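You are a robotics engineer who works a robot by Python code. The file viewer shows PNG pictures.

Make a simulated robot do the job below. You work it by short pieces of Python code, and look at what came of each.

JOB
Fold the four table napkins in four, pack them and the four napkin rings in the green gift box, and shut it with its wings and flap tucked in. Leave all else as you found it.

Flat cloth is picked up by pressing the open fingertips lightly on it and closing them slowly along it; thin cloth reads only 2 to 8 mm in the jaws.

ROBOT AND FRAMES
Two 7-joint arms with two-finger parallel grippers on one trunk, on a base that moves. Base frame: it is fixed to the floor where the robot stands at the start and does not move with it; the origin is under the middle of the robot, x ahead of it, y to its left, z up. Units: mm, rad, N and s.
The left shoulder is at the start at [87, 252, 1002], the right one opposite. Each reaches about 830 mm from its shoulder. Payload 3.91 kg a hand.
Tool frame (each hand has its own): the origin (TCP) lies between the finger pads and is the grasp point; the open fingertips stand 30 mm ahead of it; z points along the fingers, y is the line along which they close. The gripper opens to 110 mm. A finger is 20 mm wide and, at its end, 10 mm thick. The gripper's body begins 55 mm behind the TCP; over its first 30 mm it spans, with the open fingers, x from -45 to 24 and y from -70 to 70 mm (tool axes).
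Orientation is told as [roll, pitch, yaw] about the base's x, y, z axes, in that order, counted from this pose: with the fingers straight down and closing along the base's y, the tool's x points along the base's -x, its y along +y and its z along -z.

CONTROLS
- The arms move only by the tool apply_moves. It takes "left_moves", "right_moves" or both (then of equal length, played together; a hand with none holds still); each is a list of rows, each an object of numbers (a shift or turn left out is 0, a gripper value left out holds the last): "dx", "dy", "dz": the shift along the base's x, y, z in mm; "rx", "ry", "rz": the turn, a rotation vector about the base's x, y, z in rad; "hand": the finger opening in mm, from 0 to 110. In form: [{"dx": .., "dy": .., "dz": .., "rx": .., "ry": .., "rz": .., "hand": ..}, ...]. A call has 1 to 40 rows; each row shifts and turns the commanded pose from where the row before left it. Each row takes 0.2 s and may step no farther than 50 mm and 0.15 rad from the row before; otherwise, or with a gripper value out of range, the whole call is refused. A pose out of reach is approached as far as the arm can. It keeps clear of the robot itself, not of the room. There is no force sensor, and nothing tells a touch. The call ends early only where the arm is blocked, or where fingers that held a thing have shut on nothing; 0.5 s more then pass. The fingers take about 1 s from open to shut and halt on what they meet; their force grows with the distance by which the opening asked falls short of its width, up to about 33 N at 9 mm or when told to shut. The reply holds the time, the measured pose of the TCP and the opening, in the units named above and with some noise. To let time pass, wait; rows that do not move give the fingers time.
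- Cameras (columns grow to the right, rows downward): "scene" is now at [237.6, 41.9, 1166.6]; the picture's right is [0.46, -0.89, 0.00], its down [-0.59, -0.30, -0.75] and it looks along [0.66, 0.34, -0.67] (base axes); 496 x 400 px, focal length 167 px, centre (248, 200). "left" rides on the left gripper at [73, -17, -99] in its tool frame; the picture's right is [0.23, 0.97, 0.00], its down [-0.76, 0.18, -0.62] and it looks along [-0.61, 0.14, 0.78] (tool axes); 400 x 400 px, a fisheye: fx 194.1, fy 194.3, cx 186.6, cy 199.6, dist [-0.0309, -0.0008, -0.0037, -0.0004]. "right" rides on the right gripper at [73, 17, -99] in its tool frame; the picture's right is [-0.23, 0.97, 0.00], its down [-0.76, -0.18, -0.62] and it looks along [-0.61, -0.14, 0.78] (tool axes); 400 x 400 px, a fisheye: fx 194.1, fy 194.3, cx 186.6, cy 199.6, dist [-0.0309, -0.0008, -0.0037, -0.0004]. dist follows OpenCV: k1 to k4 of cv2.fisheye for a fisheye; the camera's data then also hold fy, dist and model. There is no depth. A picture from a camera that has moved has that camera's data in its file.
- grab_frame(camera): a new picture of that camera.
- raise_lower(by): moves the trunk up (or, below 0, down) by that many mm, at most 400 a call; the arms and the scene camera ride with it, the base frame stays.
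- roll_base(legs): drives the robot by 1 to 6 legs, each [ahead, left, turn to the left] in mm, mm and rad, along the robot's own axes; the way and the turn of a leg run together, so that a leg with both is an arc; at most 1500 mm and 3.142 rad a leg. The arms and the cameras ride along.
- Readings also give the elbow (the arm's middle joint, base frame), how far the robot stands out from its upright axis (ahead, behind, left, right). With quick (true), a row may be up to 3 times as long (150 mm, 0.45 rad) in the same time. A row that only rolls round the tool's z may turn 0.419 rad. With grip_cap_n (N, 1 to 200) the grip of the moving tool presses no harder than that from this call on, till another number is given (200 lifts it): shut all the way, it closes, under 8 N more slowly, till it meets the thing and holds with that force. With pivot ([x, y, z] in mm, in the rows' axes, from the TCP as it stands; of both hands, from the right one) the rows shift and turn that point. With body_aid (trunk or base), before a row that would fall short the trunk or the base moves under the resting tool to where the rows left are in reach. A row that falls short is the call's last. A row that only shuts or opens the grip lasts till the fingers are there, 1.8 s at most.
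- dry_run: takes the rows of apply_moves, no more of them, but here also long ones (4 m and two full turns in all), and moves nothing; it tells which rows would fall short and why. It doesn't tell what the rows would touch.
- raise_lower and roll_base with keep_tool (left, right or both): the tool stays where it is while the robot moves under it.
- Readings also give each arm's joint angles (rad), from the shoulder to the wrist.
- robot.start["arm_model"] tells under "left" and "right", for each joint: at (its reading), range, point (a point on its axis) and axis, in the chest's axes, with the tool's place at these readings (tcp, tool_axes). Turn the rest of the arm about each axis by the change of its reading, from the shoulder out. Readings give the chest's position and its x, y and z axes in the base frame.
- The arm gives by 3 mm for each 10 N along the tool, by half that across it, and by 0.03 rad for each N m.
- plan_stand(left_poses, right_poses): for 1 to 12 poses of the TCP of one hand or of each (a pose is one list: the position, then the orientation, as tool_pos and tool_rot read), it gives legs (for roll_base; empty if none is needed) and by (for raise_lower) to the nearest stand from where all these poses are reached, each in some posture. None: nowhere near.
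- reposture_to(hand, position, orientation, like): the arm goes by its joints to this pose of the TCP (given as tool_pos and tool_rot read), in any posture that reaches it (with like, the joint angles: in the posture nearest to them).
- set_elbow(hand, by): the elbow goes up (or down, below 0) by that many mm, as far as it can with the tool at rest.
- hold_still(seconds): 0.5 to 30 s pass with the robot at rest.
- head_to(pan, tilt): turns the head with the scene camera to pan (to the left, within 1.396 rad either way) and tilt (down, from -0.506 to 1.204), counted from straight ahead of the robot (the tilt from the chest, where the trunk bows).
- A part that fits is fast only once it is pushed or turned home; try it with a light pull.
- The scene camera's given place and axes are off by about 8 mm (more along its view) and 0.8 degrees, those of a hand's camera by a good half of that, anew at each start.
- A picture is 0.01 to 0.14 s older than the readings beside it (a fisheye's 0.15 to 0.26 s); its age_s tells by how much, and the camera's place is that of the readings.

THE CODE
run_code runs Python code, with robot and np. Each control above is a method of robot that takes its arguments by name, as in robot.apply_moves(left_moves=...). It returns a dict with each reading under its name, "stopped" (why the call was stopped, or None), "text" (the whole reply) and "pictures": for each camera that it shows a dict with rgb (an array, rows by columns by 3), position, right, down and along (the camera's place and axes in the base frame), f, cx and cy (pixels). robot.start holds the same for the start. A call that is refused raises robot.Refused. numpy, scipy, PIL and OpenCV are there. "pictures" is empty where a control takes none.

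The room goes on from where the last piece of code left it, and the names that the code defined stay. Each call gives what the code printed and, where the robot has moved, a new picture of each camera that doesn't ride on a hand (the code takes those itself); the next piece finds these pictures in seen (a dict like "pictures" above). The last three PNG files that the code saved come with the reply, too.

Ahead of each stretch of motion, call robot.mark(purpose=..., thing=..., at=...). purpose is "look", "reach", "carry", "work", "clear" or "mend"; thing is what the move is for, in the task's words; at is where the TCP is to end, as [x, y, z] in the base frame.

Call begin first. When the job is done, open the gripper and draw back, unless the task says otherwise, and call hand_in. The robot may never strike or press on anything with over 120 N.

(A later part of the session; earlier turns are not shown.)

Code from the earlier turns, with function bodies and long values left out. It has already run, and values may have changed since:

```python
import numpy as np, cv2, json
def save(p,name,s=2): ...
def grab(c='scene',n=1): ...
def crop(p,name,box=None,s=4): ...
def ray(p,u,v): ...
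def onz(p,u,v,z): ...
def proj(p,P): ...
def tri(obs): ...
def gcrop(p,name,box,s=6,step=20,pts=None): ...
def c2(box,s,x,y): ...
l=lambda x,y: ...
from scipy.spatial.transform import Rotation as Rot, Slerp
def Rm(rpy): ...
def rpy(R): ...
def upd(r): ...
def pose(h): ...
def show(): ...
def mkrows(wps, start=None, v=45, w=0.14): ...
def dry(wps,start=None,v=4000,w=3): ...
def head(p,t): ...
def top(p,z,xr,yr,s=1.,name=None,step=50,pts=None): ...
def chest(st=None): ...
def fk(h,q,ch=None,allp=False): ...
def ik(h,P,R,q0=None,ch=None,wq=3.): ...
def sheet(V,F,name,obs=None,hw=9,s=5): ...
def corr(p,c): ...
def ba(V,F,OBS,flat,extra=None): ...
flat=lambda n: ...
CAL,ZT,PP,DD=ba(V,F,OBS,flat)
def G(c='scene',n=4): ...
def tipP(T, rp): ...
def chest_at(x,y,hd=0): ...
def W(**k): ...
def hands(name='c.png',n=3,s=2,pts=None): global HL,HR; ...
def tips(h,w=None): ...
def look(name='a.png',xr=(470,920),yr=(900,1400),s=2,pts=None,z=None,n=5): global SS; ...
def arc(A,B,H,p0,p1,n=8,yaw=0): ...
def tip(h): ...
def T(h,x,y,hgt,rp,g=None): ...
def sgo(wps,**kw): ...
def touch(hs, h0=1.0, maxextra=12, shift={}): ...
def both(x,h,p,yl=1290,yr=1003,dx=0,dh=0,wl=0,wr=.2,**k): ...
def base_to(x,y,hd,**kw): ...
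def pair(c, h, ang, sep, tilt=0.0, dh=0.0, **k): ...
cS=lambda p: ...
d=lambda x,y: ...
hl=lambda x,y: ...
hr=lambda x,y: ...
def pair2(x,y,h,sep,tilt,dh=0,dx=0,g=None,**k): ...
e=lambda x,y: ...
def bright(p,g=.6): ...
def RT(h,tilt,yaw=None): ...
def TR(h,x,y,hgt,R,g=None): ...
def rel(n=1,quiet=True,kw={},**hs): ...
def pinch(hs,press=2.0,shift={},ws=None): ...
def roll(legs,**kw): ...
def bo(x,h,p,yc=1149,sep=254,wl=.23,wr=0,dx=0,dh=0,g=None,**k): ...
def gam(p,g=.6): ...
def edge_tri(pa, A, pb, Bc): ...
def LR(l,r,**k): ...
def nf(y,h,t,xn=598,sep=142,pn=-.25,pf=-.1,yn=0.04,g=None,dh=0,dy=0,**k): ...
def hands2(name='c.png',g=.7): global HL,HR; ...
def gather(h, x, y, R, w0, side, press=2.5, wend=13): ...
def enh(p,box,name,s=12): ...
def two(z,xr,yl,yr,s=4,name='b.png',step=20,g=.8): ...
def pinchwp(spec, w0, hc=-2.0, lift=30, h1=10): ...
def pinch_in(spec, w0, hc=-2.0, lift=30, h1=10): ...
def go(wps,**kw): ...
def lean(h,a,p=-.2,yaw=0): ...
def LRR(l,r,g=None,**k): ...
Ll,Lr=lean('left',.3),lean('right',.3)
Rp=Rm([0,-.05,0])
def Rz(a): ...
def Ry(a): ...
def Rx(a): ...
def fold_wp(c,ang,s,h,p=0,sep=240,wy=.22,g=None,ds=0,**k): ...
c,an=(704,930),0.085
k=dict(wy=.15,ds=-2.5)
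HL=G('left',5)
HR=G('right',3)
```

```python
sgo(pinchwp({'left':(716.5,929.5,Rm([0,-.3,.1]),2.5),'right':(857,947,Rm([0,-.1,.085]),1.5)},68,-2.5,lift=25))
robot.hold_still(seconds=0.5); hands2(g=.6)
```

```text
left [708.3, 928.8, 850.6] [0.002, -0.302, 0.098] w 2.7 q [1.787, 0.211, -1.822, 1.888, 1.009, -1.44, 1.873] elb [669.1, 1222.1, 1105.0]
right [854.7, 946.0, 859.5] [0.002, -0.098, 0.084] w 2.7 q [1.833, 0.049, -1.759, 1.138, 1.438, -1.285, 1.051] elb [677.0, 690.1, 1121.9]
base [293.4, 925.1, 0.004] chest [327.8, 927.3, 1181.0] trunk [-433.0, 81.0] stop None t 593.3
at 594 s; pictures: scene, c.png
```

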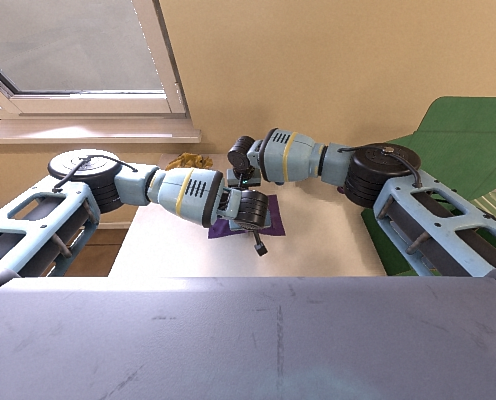

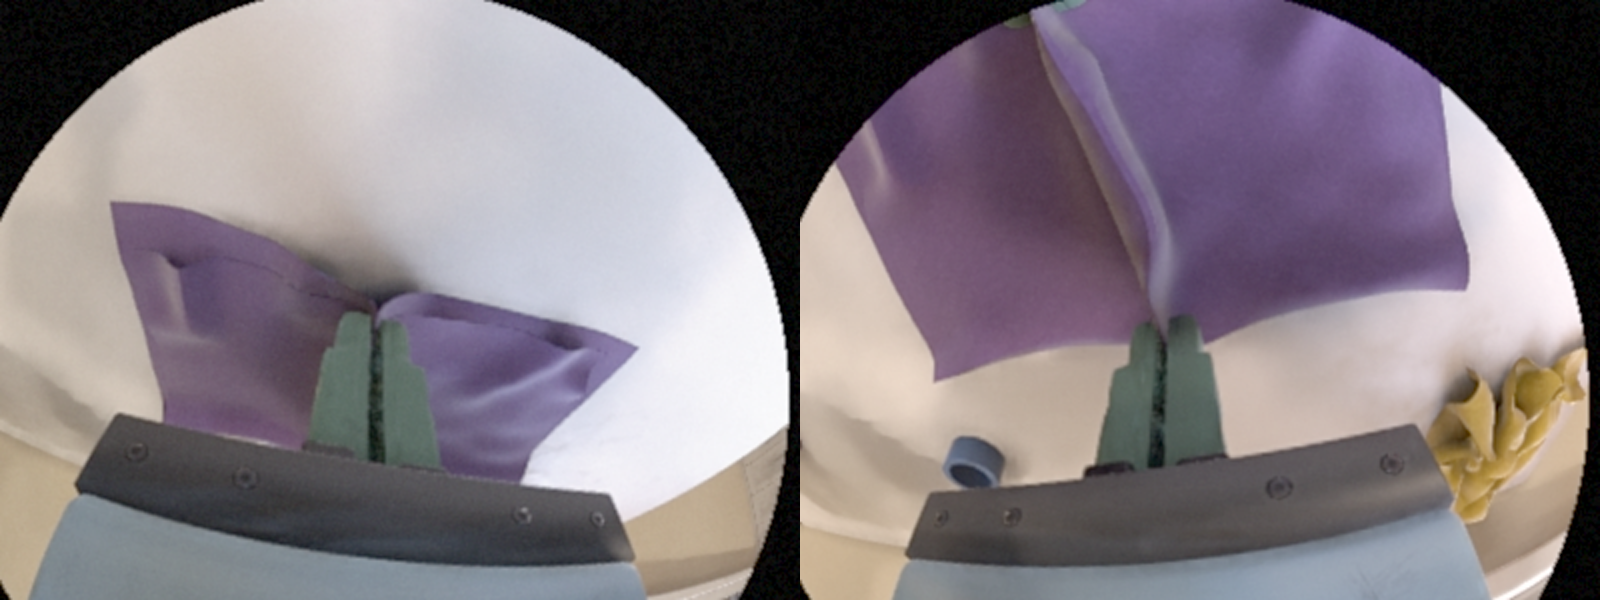

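```python
robot.mark(purpose='work',thing='purple napkin, second fold',at=[685,1000,ZT+190])
sgo([LR((716,930,100,[0,-.3,.08],0),(857,945,100,[0,-.1,.07],0),v=30),LR((712,945,160,[0,-.3,.04],0),(853,954,160,[0,-.1,.04],0),v=30),LR((692,1000,162,[0,-.3,0],0),(833,1000,162,[0,-.1,0],0),v=30)],quiet=True)
robot.hold_still(seconds=0.5); hands2(g=.6); show()
```

```text
left [683.3, 1000.4, 984.8] [-0.002, -0.305, 0.0] w 2.7 q [2.007, 0.48, -1.627, 2.241, 1.269, -1.574, 1.761] elb [653.1, 1308.2, 1182.1]
right [830.6, 999.3, 995.2] [0.003, -0.099, -0.002] w 2.7 q [2.051, -0.044, -1.655, 1.175, 1.583, -1.484, 1.225] elb [678.0, 721.1, 1195.9]
base [293.4, 925.1, 0.004] chest [327.7, 927.4, 1180.7] trunk [-433.0, 81.0] stop None t 595.8
at 598 s; pictures: scene, c.png
```

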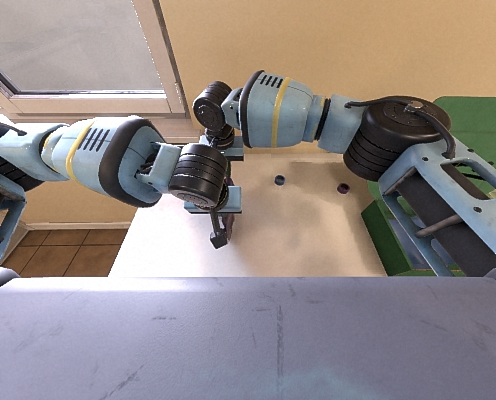

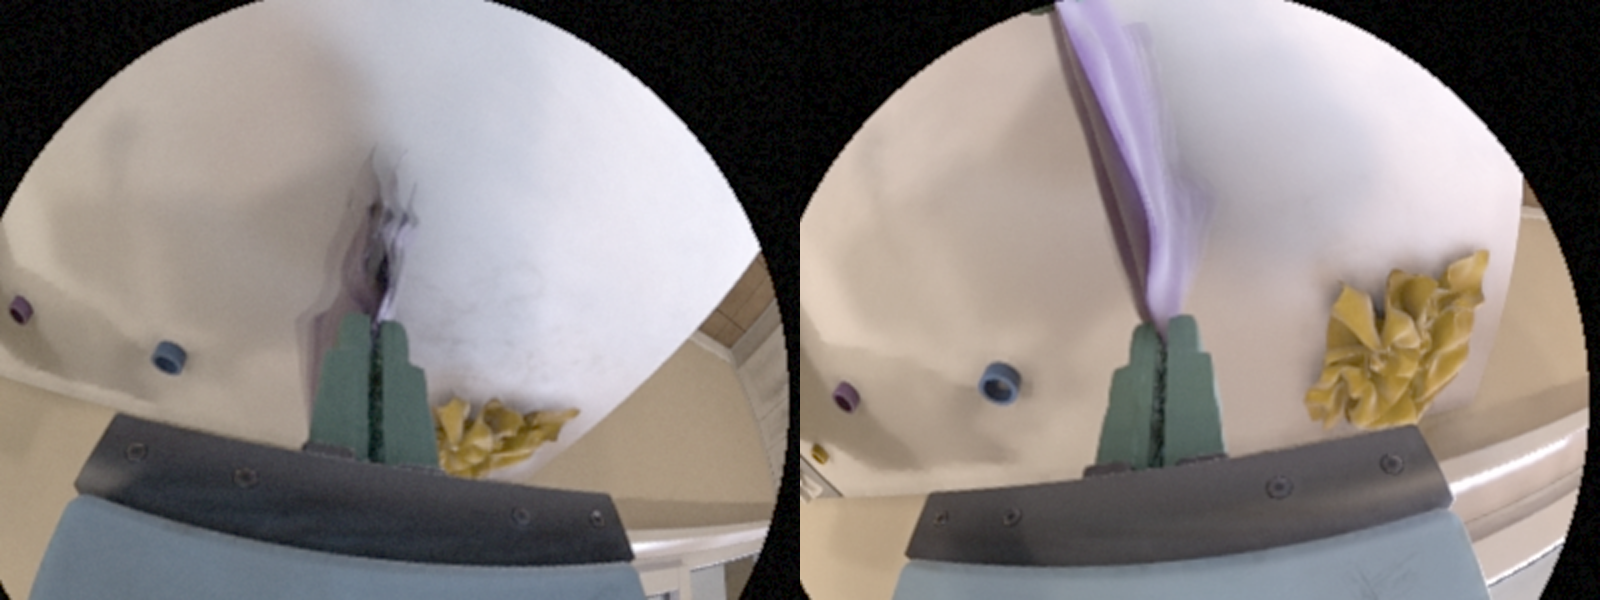

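```python
robot.mark(purpose='carry',thing='purple napkin into the gift box',at=[594,335,ZT+100])
roll([[-91,-290,0],[-1,-252,0]])
print(tip('left'),tip('right'))
robot.hold_still(seconds=0.5); hands2(); SS=G('scene',3); top(SS,ZT+90,(480,950),(120,700),1.4,'a.png');
```

```text
left [594.5, 456.7, 984.3] [-0.002, -0.302, 0.005] w 2.7 q [2.007, 0.478, -1.628, 2.239, 1.271, -1.574, 1.761] elb [563.0, 763.1, 1182.1]
right [741.6, 456.6, 994.4] [0.003, -0.1, 0.005] w 2.7 q [2.049, -0.042, -1.653, 1.178, 1.581, -1.484, 1.225] elb [590.0, 177.1, 1196.2]
base [203.9, 380.3, 0.013] chest [239.2, 382.0, 1180.8] trunk [-433.0, 81.0] stop None t 603.9
[603.42307924 456.68461506 955.65775113] [744.59450159 456.70497362 964.55000937]
at 605 s; pictures: scene, c.png, a.png
```

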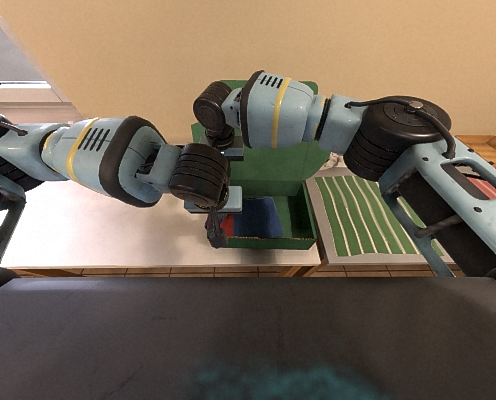

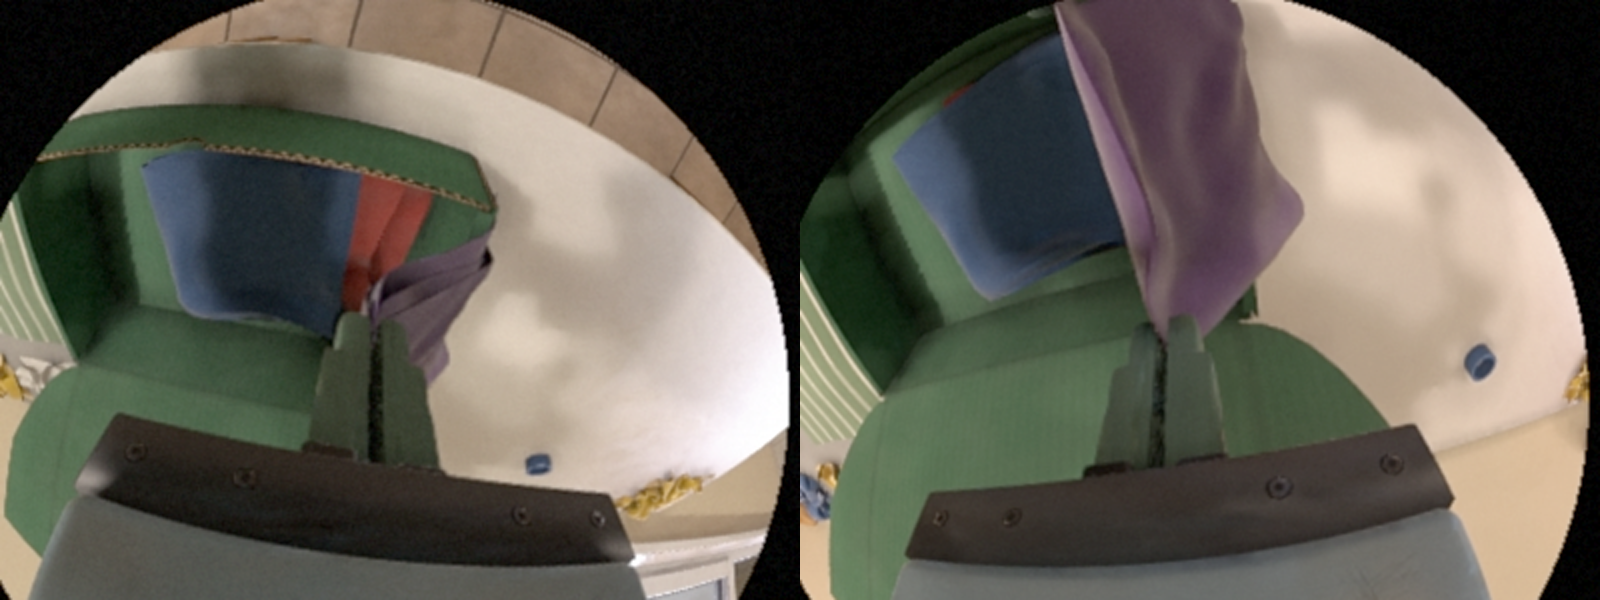

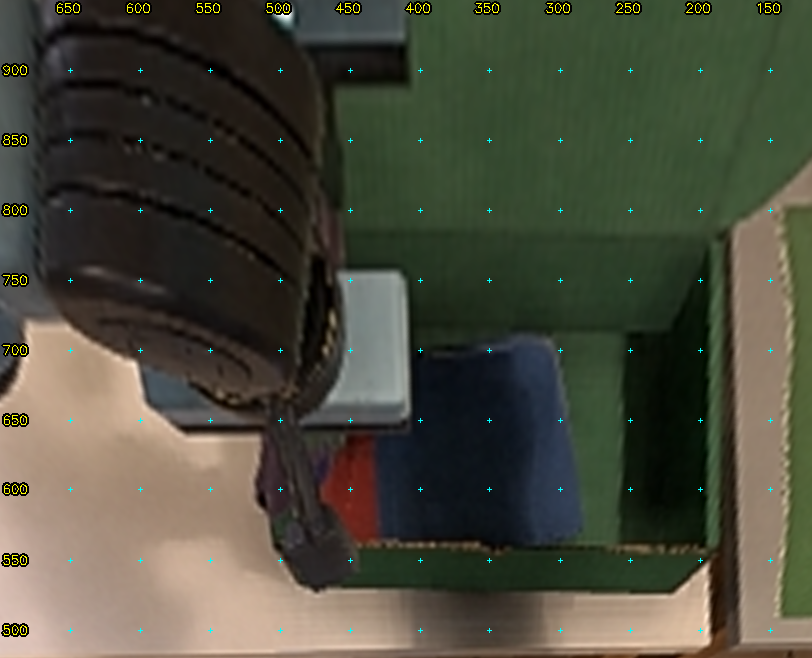

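```python
k=dict(xn=607,sep=141,pn=-.33,yn=0)
sgo([nf(422,135,.25,v=25,**k),nf(380,105,.33,v=25,dh=4,**k),nf(340,70,.36,v=20,dh=10,**k)])
robot.hold_still(seconds=0.5); hands2(g=.6)
```

```text
left [597.8, 329.4, 891.3] [0.377, -0.309, -0.117] w 2.7 q [1.888, -0.141, -1.845, 1.66, 1.225, -1.738, 1.768] elb [579.0, 560.9, 1139.0]
right [744.9, 328.6, 911.3] [0.36, -0.094, -0.033] w 2.7 q [1.815, 0.492, -1.606, 1.587, 1.504, -1.1, 1.108] elb [565.1, 2.1, 1125.0]
base [203.9, 380.0, 0.013] chest [238.7, 381.5, 1181.7] trunk [-433.0, 81.0] stop None t 606.7
at 607 s; pictures: scene, c.png
```

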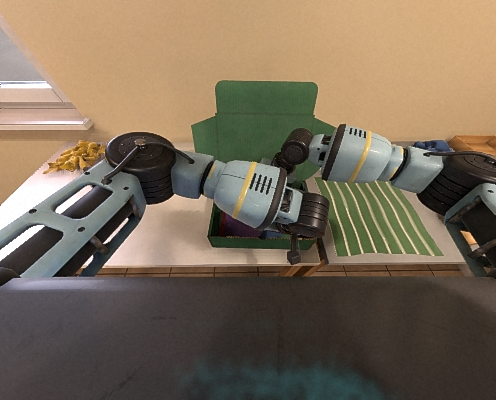

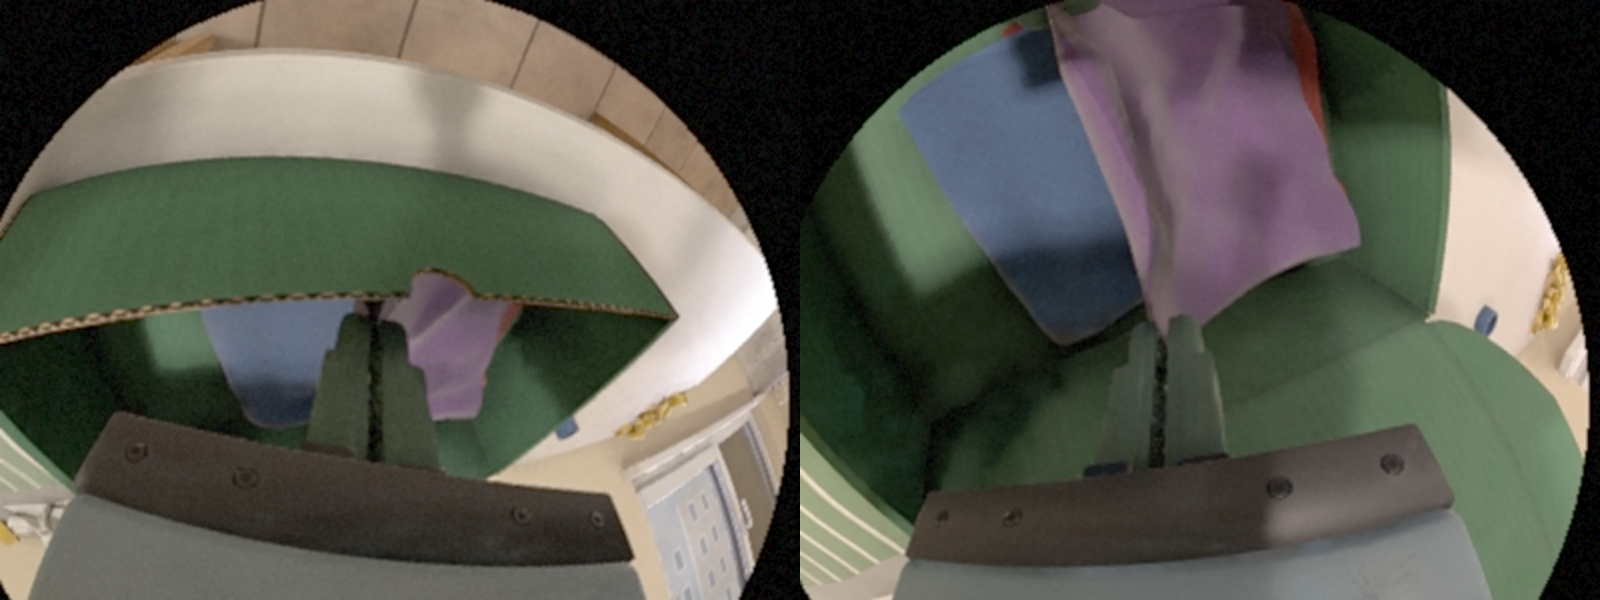

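```python
print(tri([(HL,238,209),(HR,280,122.5)]))
print(onz(HR,252,20,ZT+20),onz(HR,264,80,ZT+25))
```

```text
(array([758.68684771, 476.82520511, 841.18275007]), [array([0.8, 0.2]), array([-1. ,  0.2])])
[627.02228152 476.34628267 815.1449235 ] [707.16070303 474.68555812 820.1449235 ]
at 607 s; pictures: none, as the robot has not moved
```

```python
robot.mark(purpose='clear',thing='purple napkin',at=[590,450,ZT+260])
k['dh']=10
sgo([nf(333,64,.36,**k),nf(332,64,.36,g=32,n=3,**k),nf(308,81,.36,g=38,v=20,**k),nf(298,128,.25,g=42,v=30,**k),LR((580,465,230,[0,-.15,0],30),(690,285,230,[0,-.1,0],30))])
robot.hold_still(seconds=0.5)
hands2(); top(gam(HR,.7),ZT+35,(540,800),(170,520),3,'b.png',step=20);
```

```text
left [575.0, 465.4, 1054.4] [0.002, -0.152, 0.002] w 29.6 q [2.023, 0.499, -1.389, 2.204, 1.578, -1.731, 1.689] elb [559.0, 770.3, 1195.1]
right [686.4, 285.7, 1064.0] [0.007, -0.101, -0.002] w 29.6 q [2.169, 0.511, -1.578, 1.808, 1.663, -1.585, 1.309] elb [560.0, -4.1, 1233.0]
base [203.9, 379.9, 0.013] chest [238.8, 381.2, 1181.5] trunk [-433.0, 81.0] stop None t 611.4
at 612 s; pictures: scene, c.png, b.png
```

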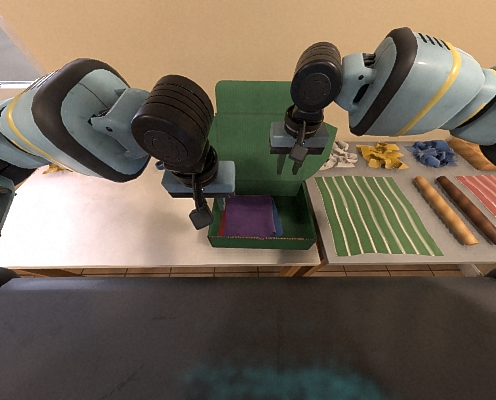

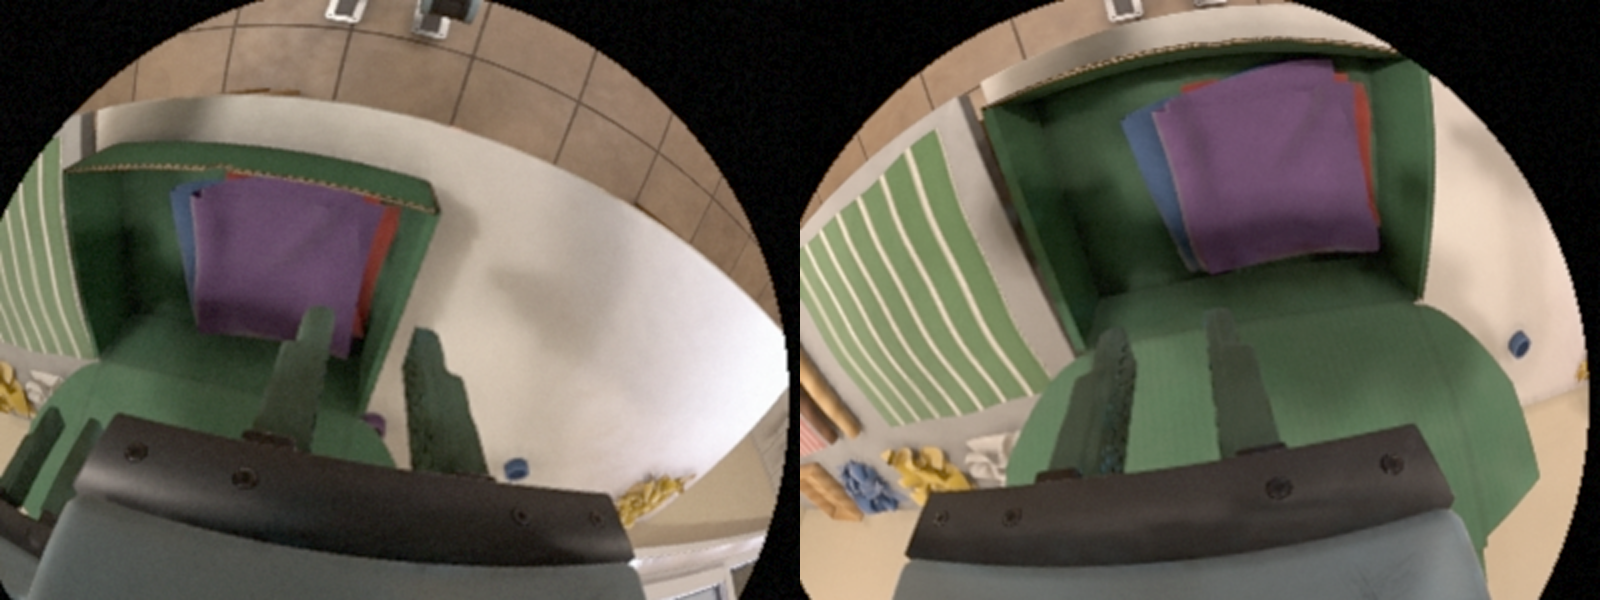

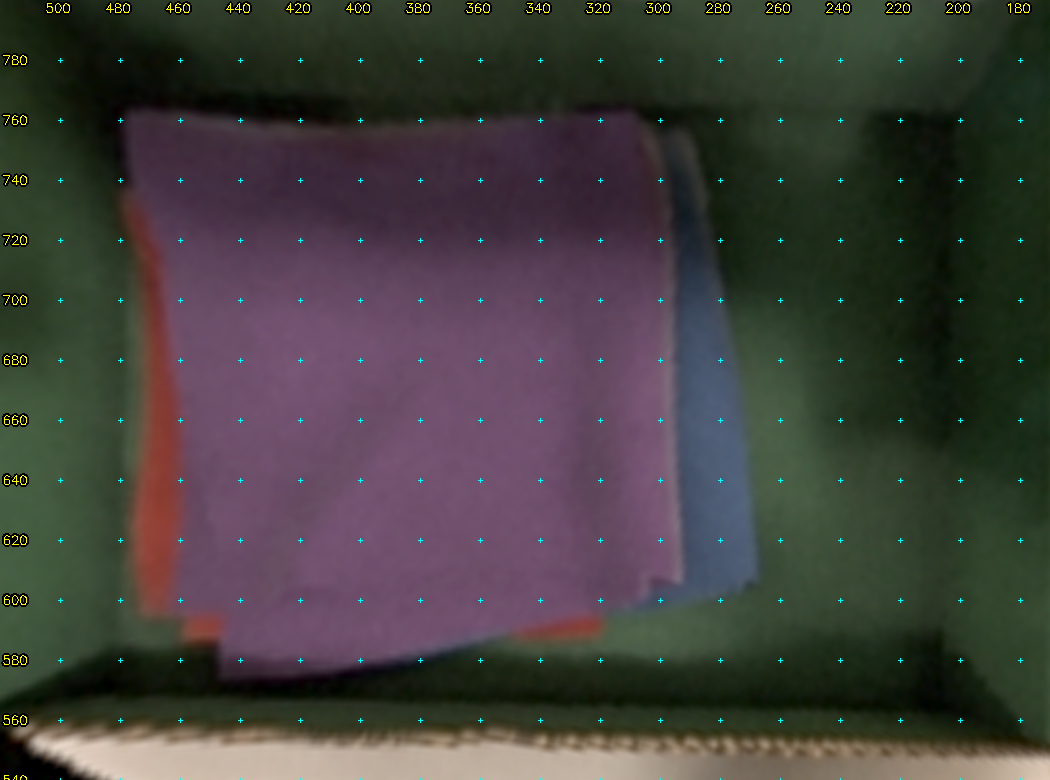

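```python
robot.mark(purpose='reach',thing='gold napkin',at=[880,1310,ZT+150])
base_to(288,1175,0)
sgo([LRR((865,1320,125,lean('left',.15)),(875,1085,125,lean('right',.15)),0)])
robot.hold_still(seconds=0.5)
HL=G('left',6); HR=G('right',6); SS=G('scene',6)
top(gam(HL,.9),ZT+12,(850,1140),(1060,1360),3.3,'a.png',step=20); top(gam(HR,.9),ZT+12,(850,1140),(1060,1360),3.3,'b.png',step=20); hands2(g=.9)
```

```text
left [657.1, 1226.3, 1055.3] [0.002, -0.152, -0.012] w 29.6 q [2.025, 0.499, -1.388, 2.203, 1.58, -1.731, 1.688] elb [644.9, 1531.0, 1195.2]
right [765.8, 1044.6, 1063.9] [0.007, -0.101, -0.014] w 29.6 q [2.169, 0.511, -1.578, 1.808, 1.663, -1.585, 1.309] elb [635.9, 755.9, 1233.2]
base [286.3, 1146.2, -0.004] chest [319.4, 1146.0, 1181.7] trunk [-434.0, 81.0] stop stopped in leg 1: the robot was blocked (the scanner: something stands in the base's way); the commanded pose is now the measured one t 623.0
left [859.1, 1322.6, 948.0] [-0.152, -0.199, 0.035] w 0.0 q [1.796, 0.668, -1.442, 1.613, 1.356, -1.358, 0.965] elb [614.8, 1580.0, 1128.9]
right [869.5, 1079.5, 957.0] [0.152, -0.197, -0.031] w 0.0 q [1.943, 0.377, -1.625, 1.443, 1.443, -1.278, 1.101] elb [657.0, 798.1, 1163.0]
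base [286.3, 1146.2, -0.004] chest [319.4, 1145.9, 1181.6] trunk [-434.0, 81.0] stop None t 625.4
at 626 s; pictures: scene, a.png, b.png, c.png
```

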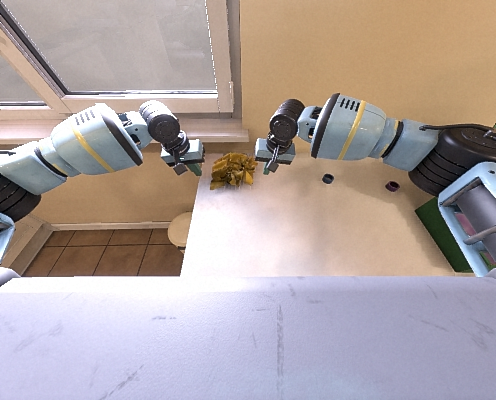

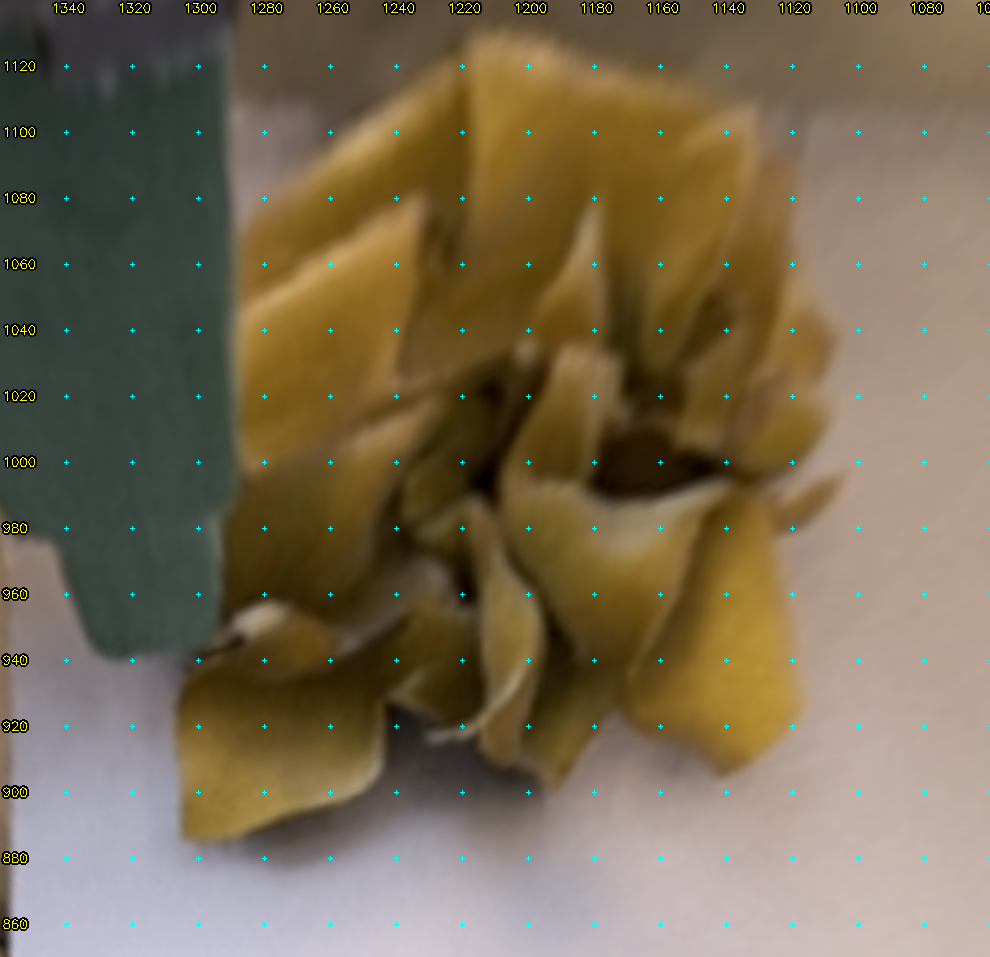

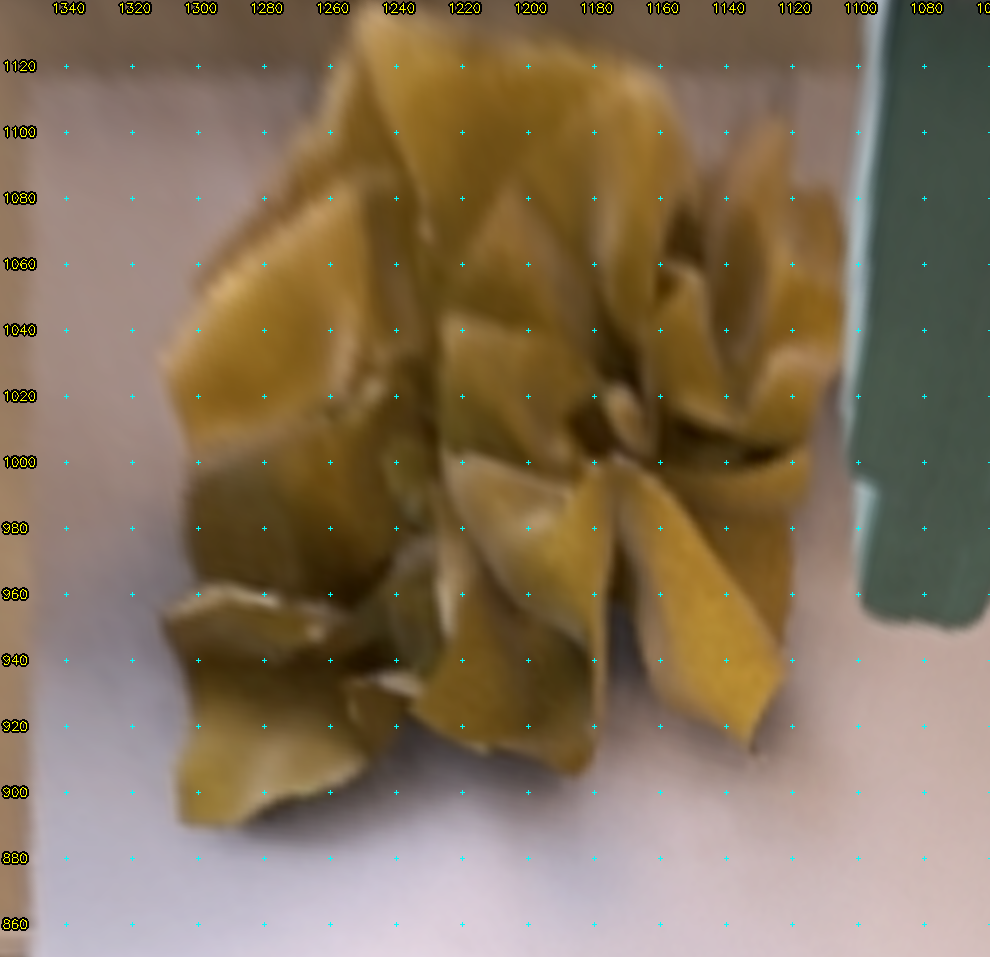

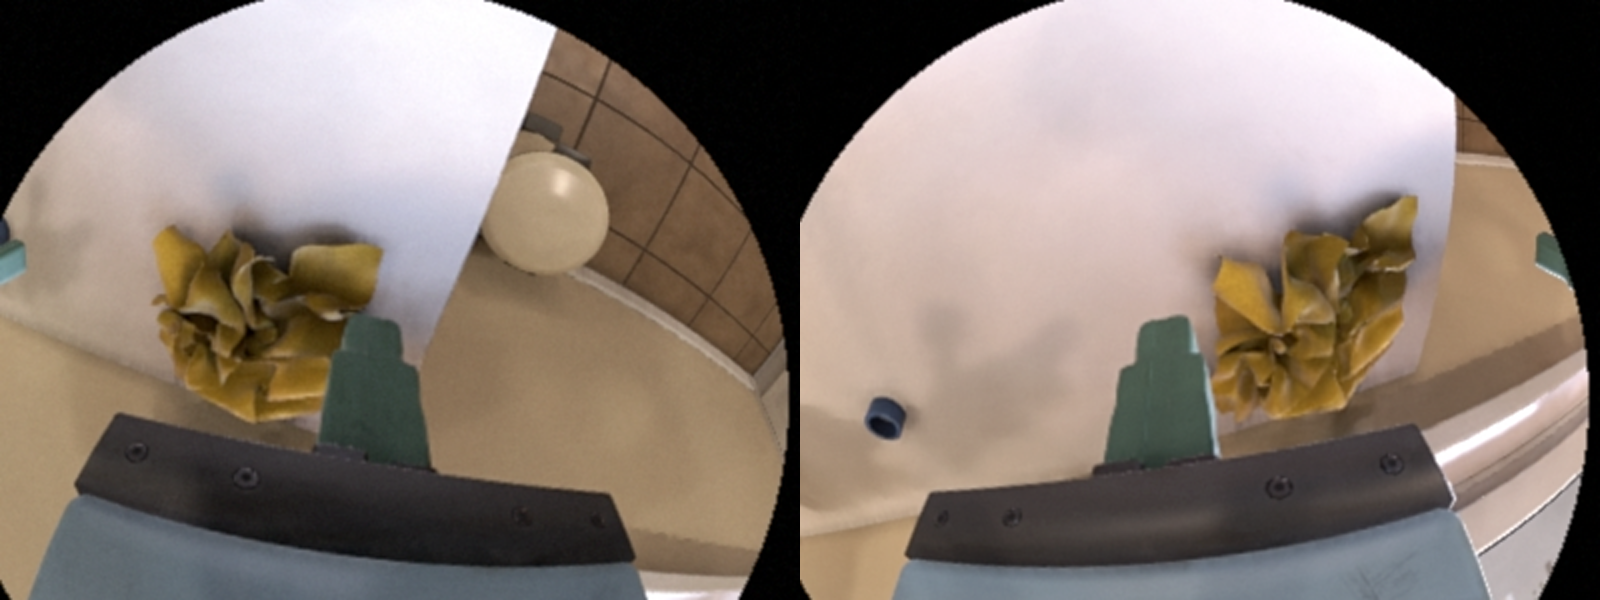

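```python
gcrop(gam(HL,.9),'a.png',(68,100,148,170),13,step=10); gcrop(gam(HR,.9),'b.png',(195,110,275,180),13,step=10); gcrop(gam(SS,.8),'s0.png',(202,145,262,197),16,step=10)
```

```text
at 626 s; pictures: a.png, b.png, s0.png
```

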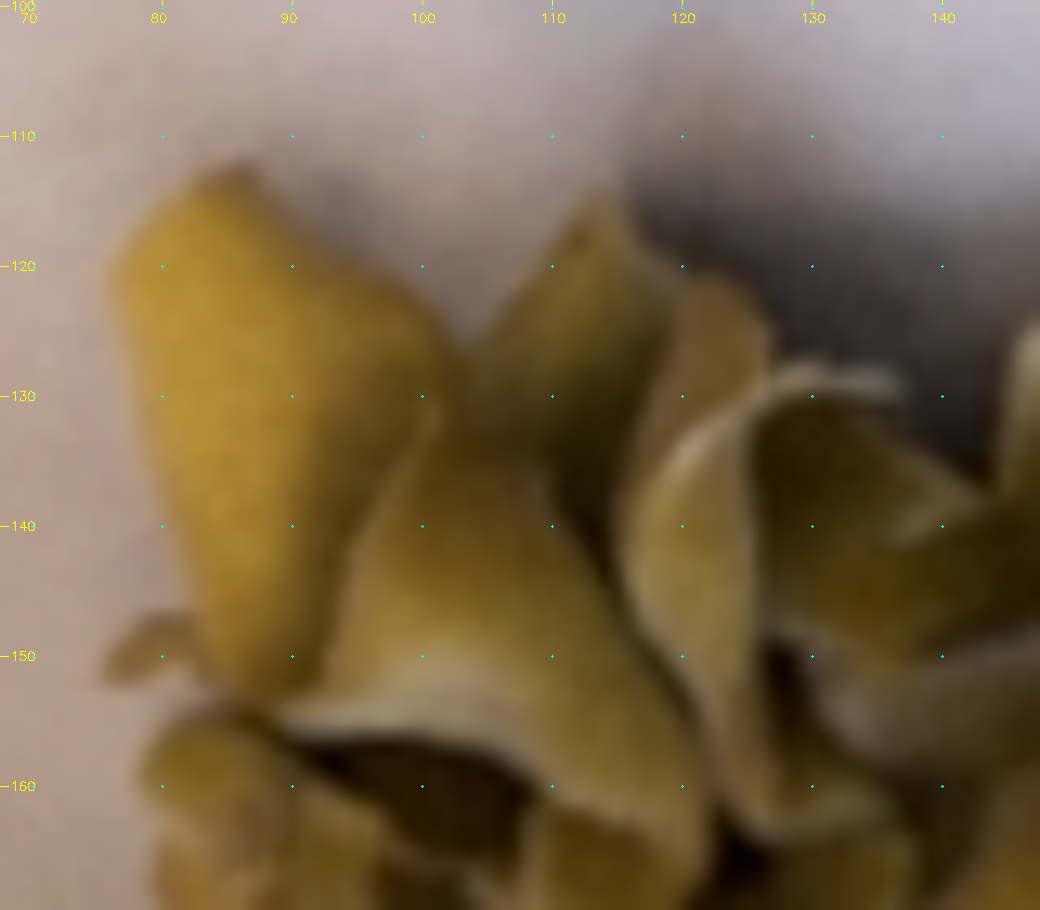

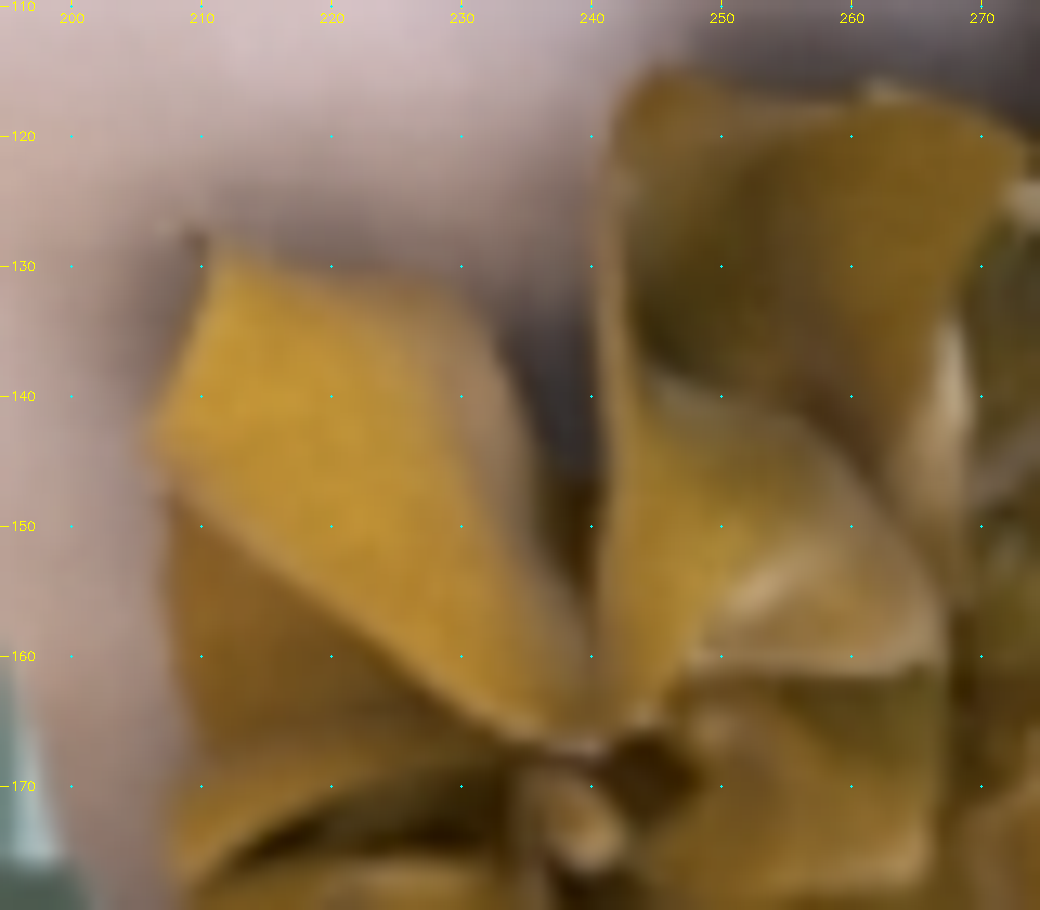

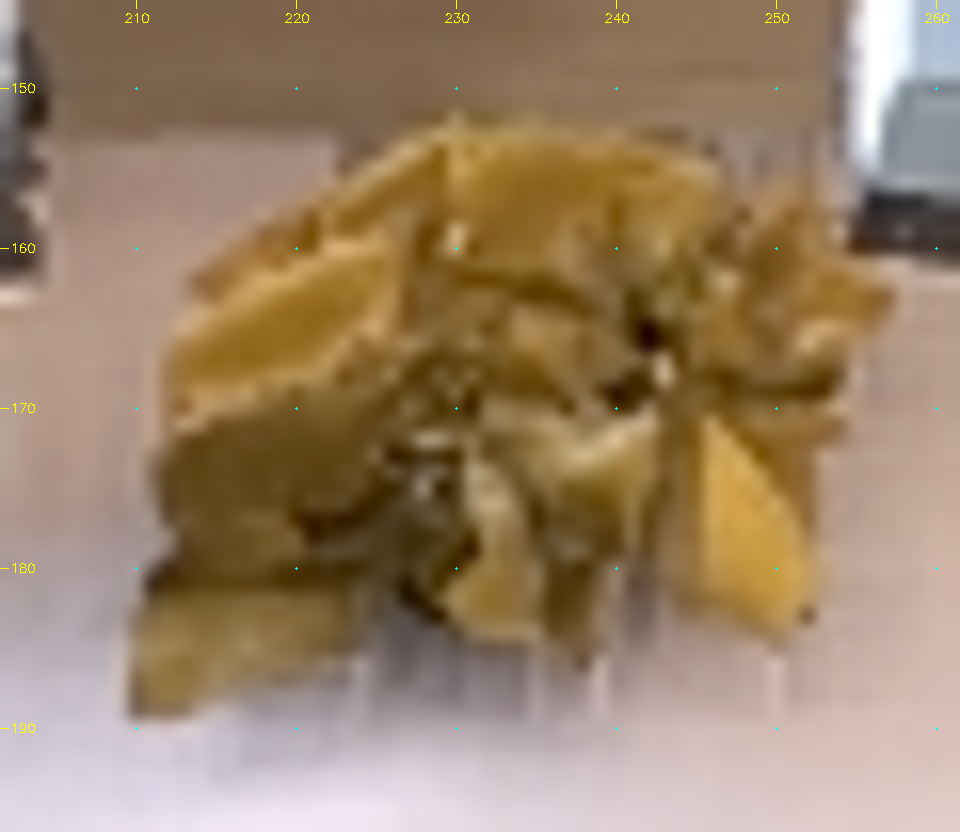

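```python
robot.mark(purpose='work',thing='gold napkin, spread the near hem',at=[770,1283,ZT+33])
wp=[LRR((900,1294,55,Ll),(922,1134,55,Lr),0,n=3),LRR((905,1287,20,Ll),(928,1145,22,Lr),v=25),LRR((906,1286,1.5,Ll),(929,1146,1.5,Lr),n=3),LRR((906,1286,1.5,Ll),(929,1146,1.5,Lr)),
    LRR((860,1284,1.5,Ll),(865,1075,1.5,Lr),v=20),LRR((772,1280,1.5,Ll),(772,995,1.5,Lr),v=22),
    LRR((770,1275,42,lean('left',0,-.05)),(770,1002,42,lean('right',0,-.05)),48,n=3)]
sgo(wp)
robot.hold_still(seconds=0.5); hands2(g=.9); look('a.png',(700,1150),(900,1380)); two(ZT+2,(720,860),(1190,1330),(945,1085),5,g=.9)
```

```text
left [769.0, 1273.1, 866.0] [0.0, -0.051, -0.002] w 48.3 q [1.676, 0.56, -1.539, 1.759, 1.251, -1.477, 1.211] elb [624.0, 1549.0, 1087.0]
right [768.8, 1001.1, 875.7] [-0.005, -0.051, -0.005] w 48.3 q [1.85, 0.592, -1.738, 1.784, 1.37, -1.351, 1.229] elb [625.9, 732.0, 1133.0]
base [286.3, 1146.2, -0.004] chest [319.3, 1146.1, 1181.2] trunk [-434.0, 81.0] stop None t 631.1
at 632 s; pictures: scene, c.png, a.png, b.png
```

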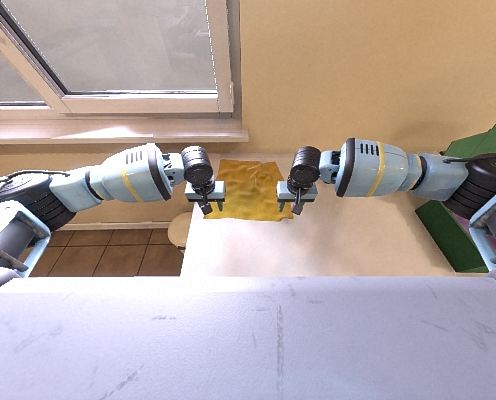

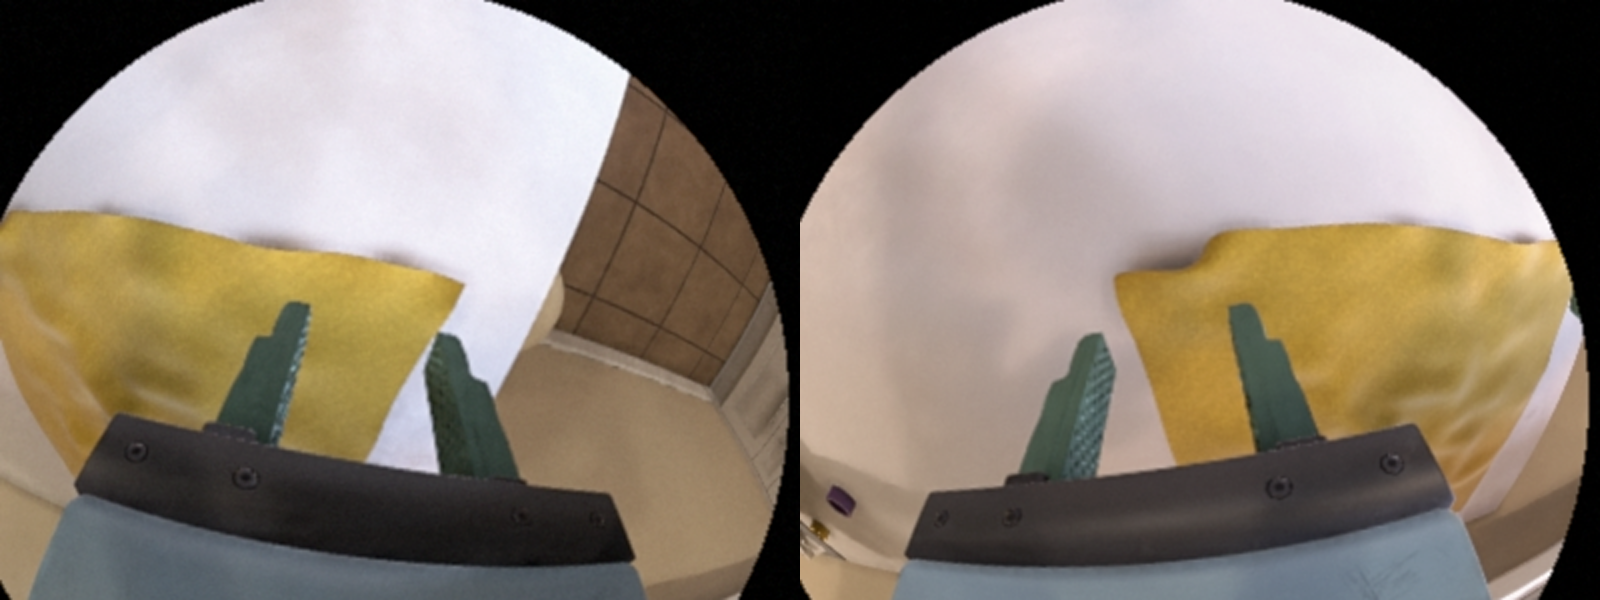

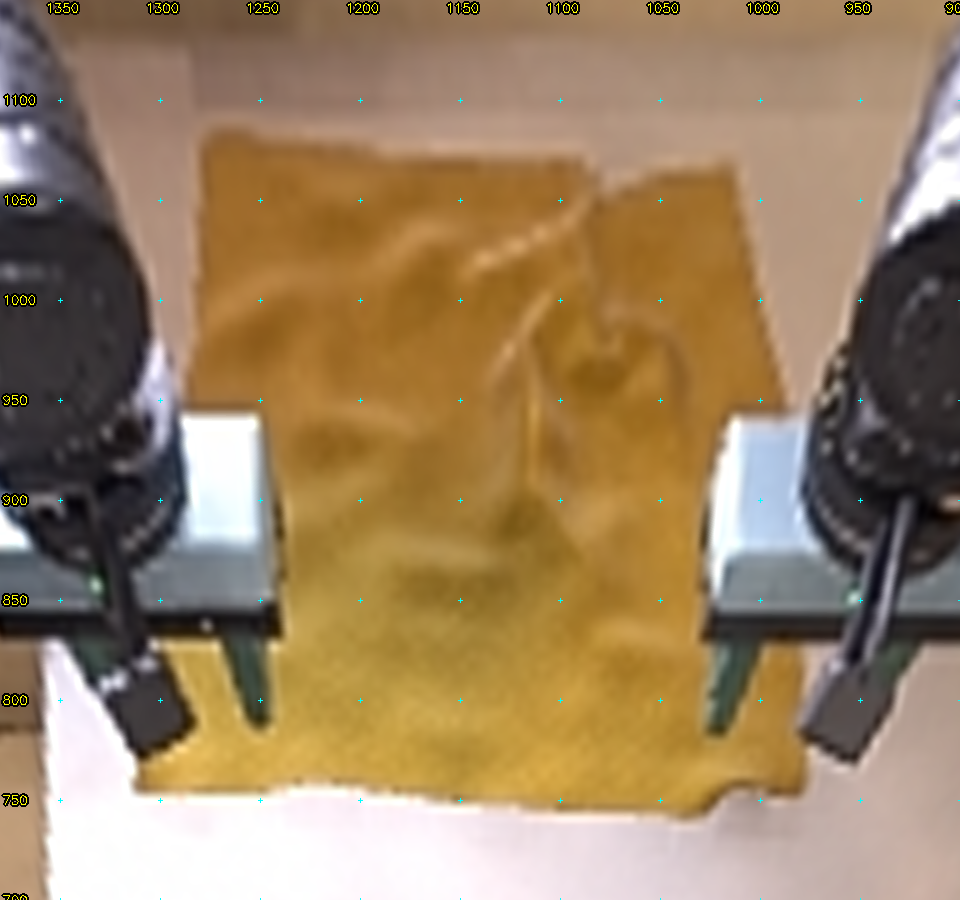

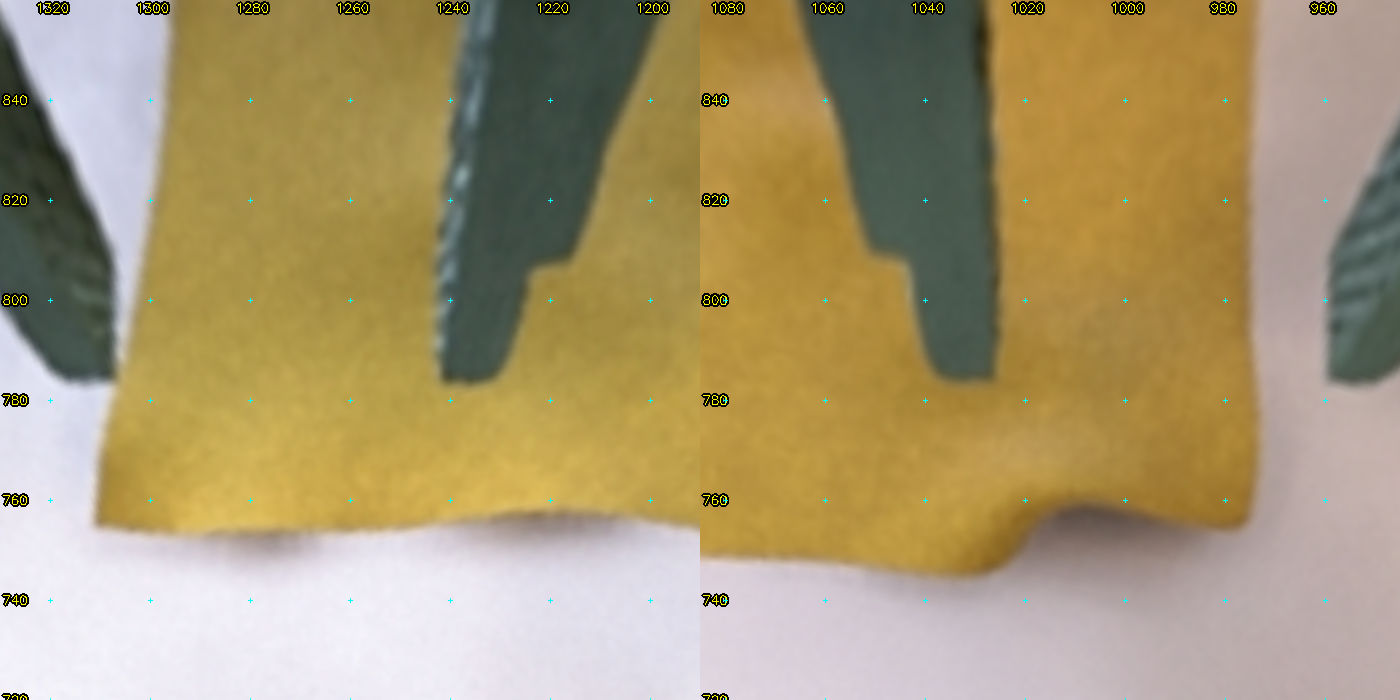

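```python
robot.mark(purpose='reach',thing='near corners of the gold napkin',at=[766,1256,ZT+32])
sgo(pinch_in({'left':(767,1255,Rp,(0,1),0.5),'right':(764,1030,Rp,(0,-1),0.5)},48,-2.5,h1=16))
robot.hold_still(seconds=0.5); hands2(g=.9)
```

```text
left [765.7, 1254.1, 854.7] [0.003, -0.049, -0.002] w 1.9 q [1.67, 0.508, -1.571, 1.731, 1.239, -1.459, 1.246] elb [630.8, 1532.0, 1084.1]
right [762.5, 1027.8, 863.7] [0.0, -0.045, -0.004] w 1.9 q [1.824, 0.524, -1.744, 1.759, 1.351, -1.342, 1.276] elb [634.9, 752.0, 1124.1]
base [286.3, 1146.2, -0.004] chest [319.2, 1145.9, 1181.8] trunk [-434.0, 81.0] stop None t 635.5
at 636 s; pictures: scene, c.png
```

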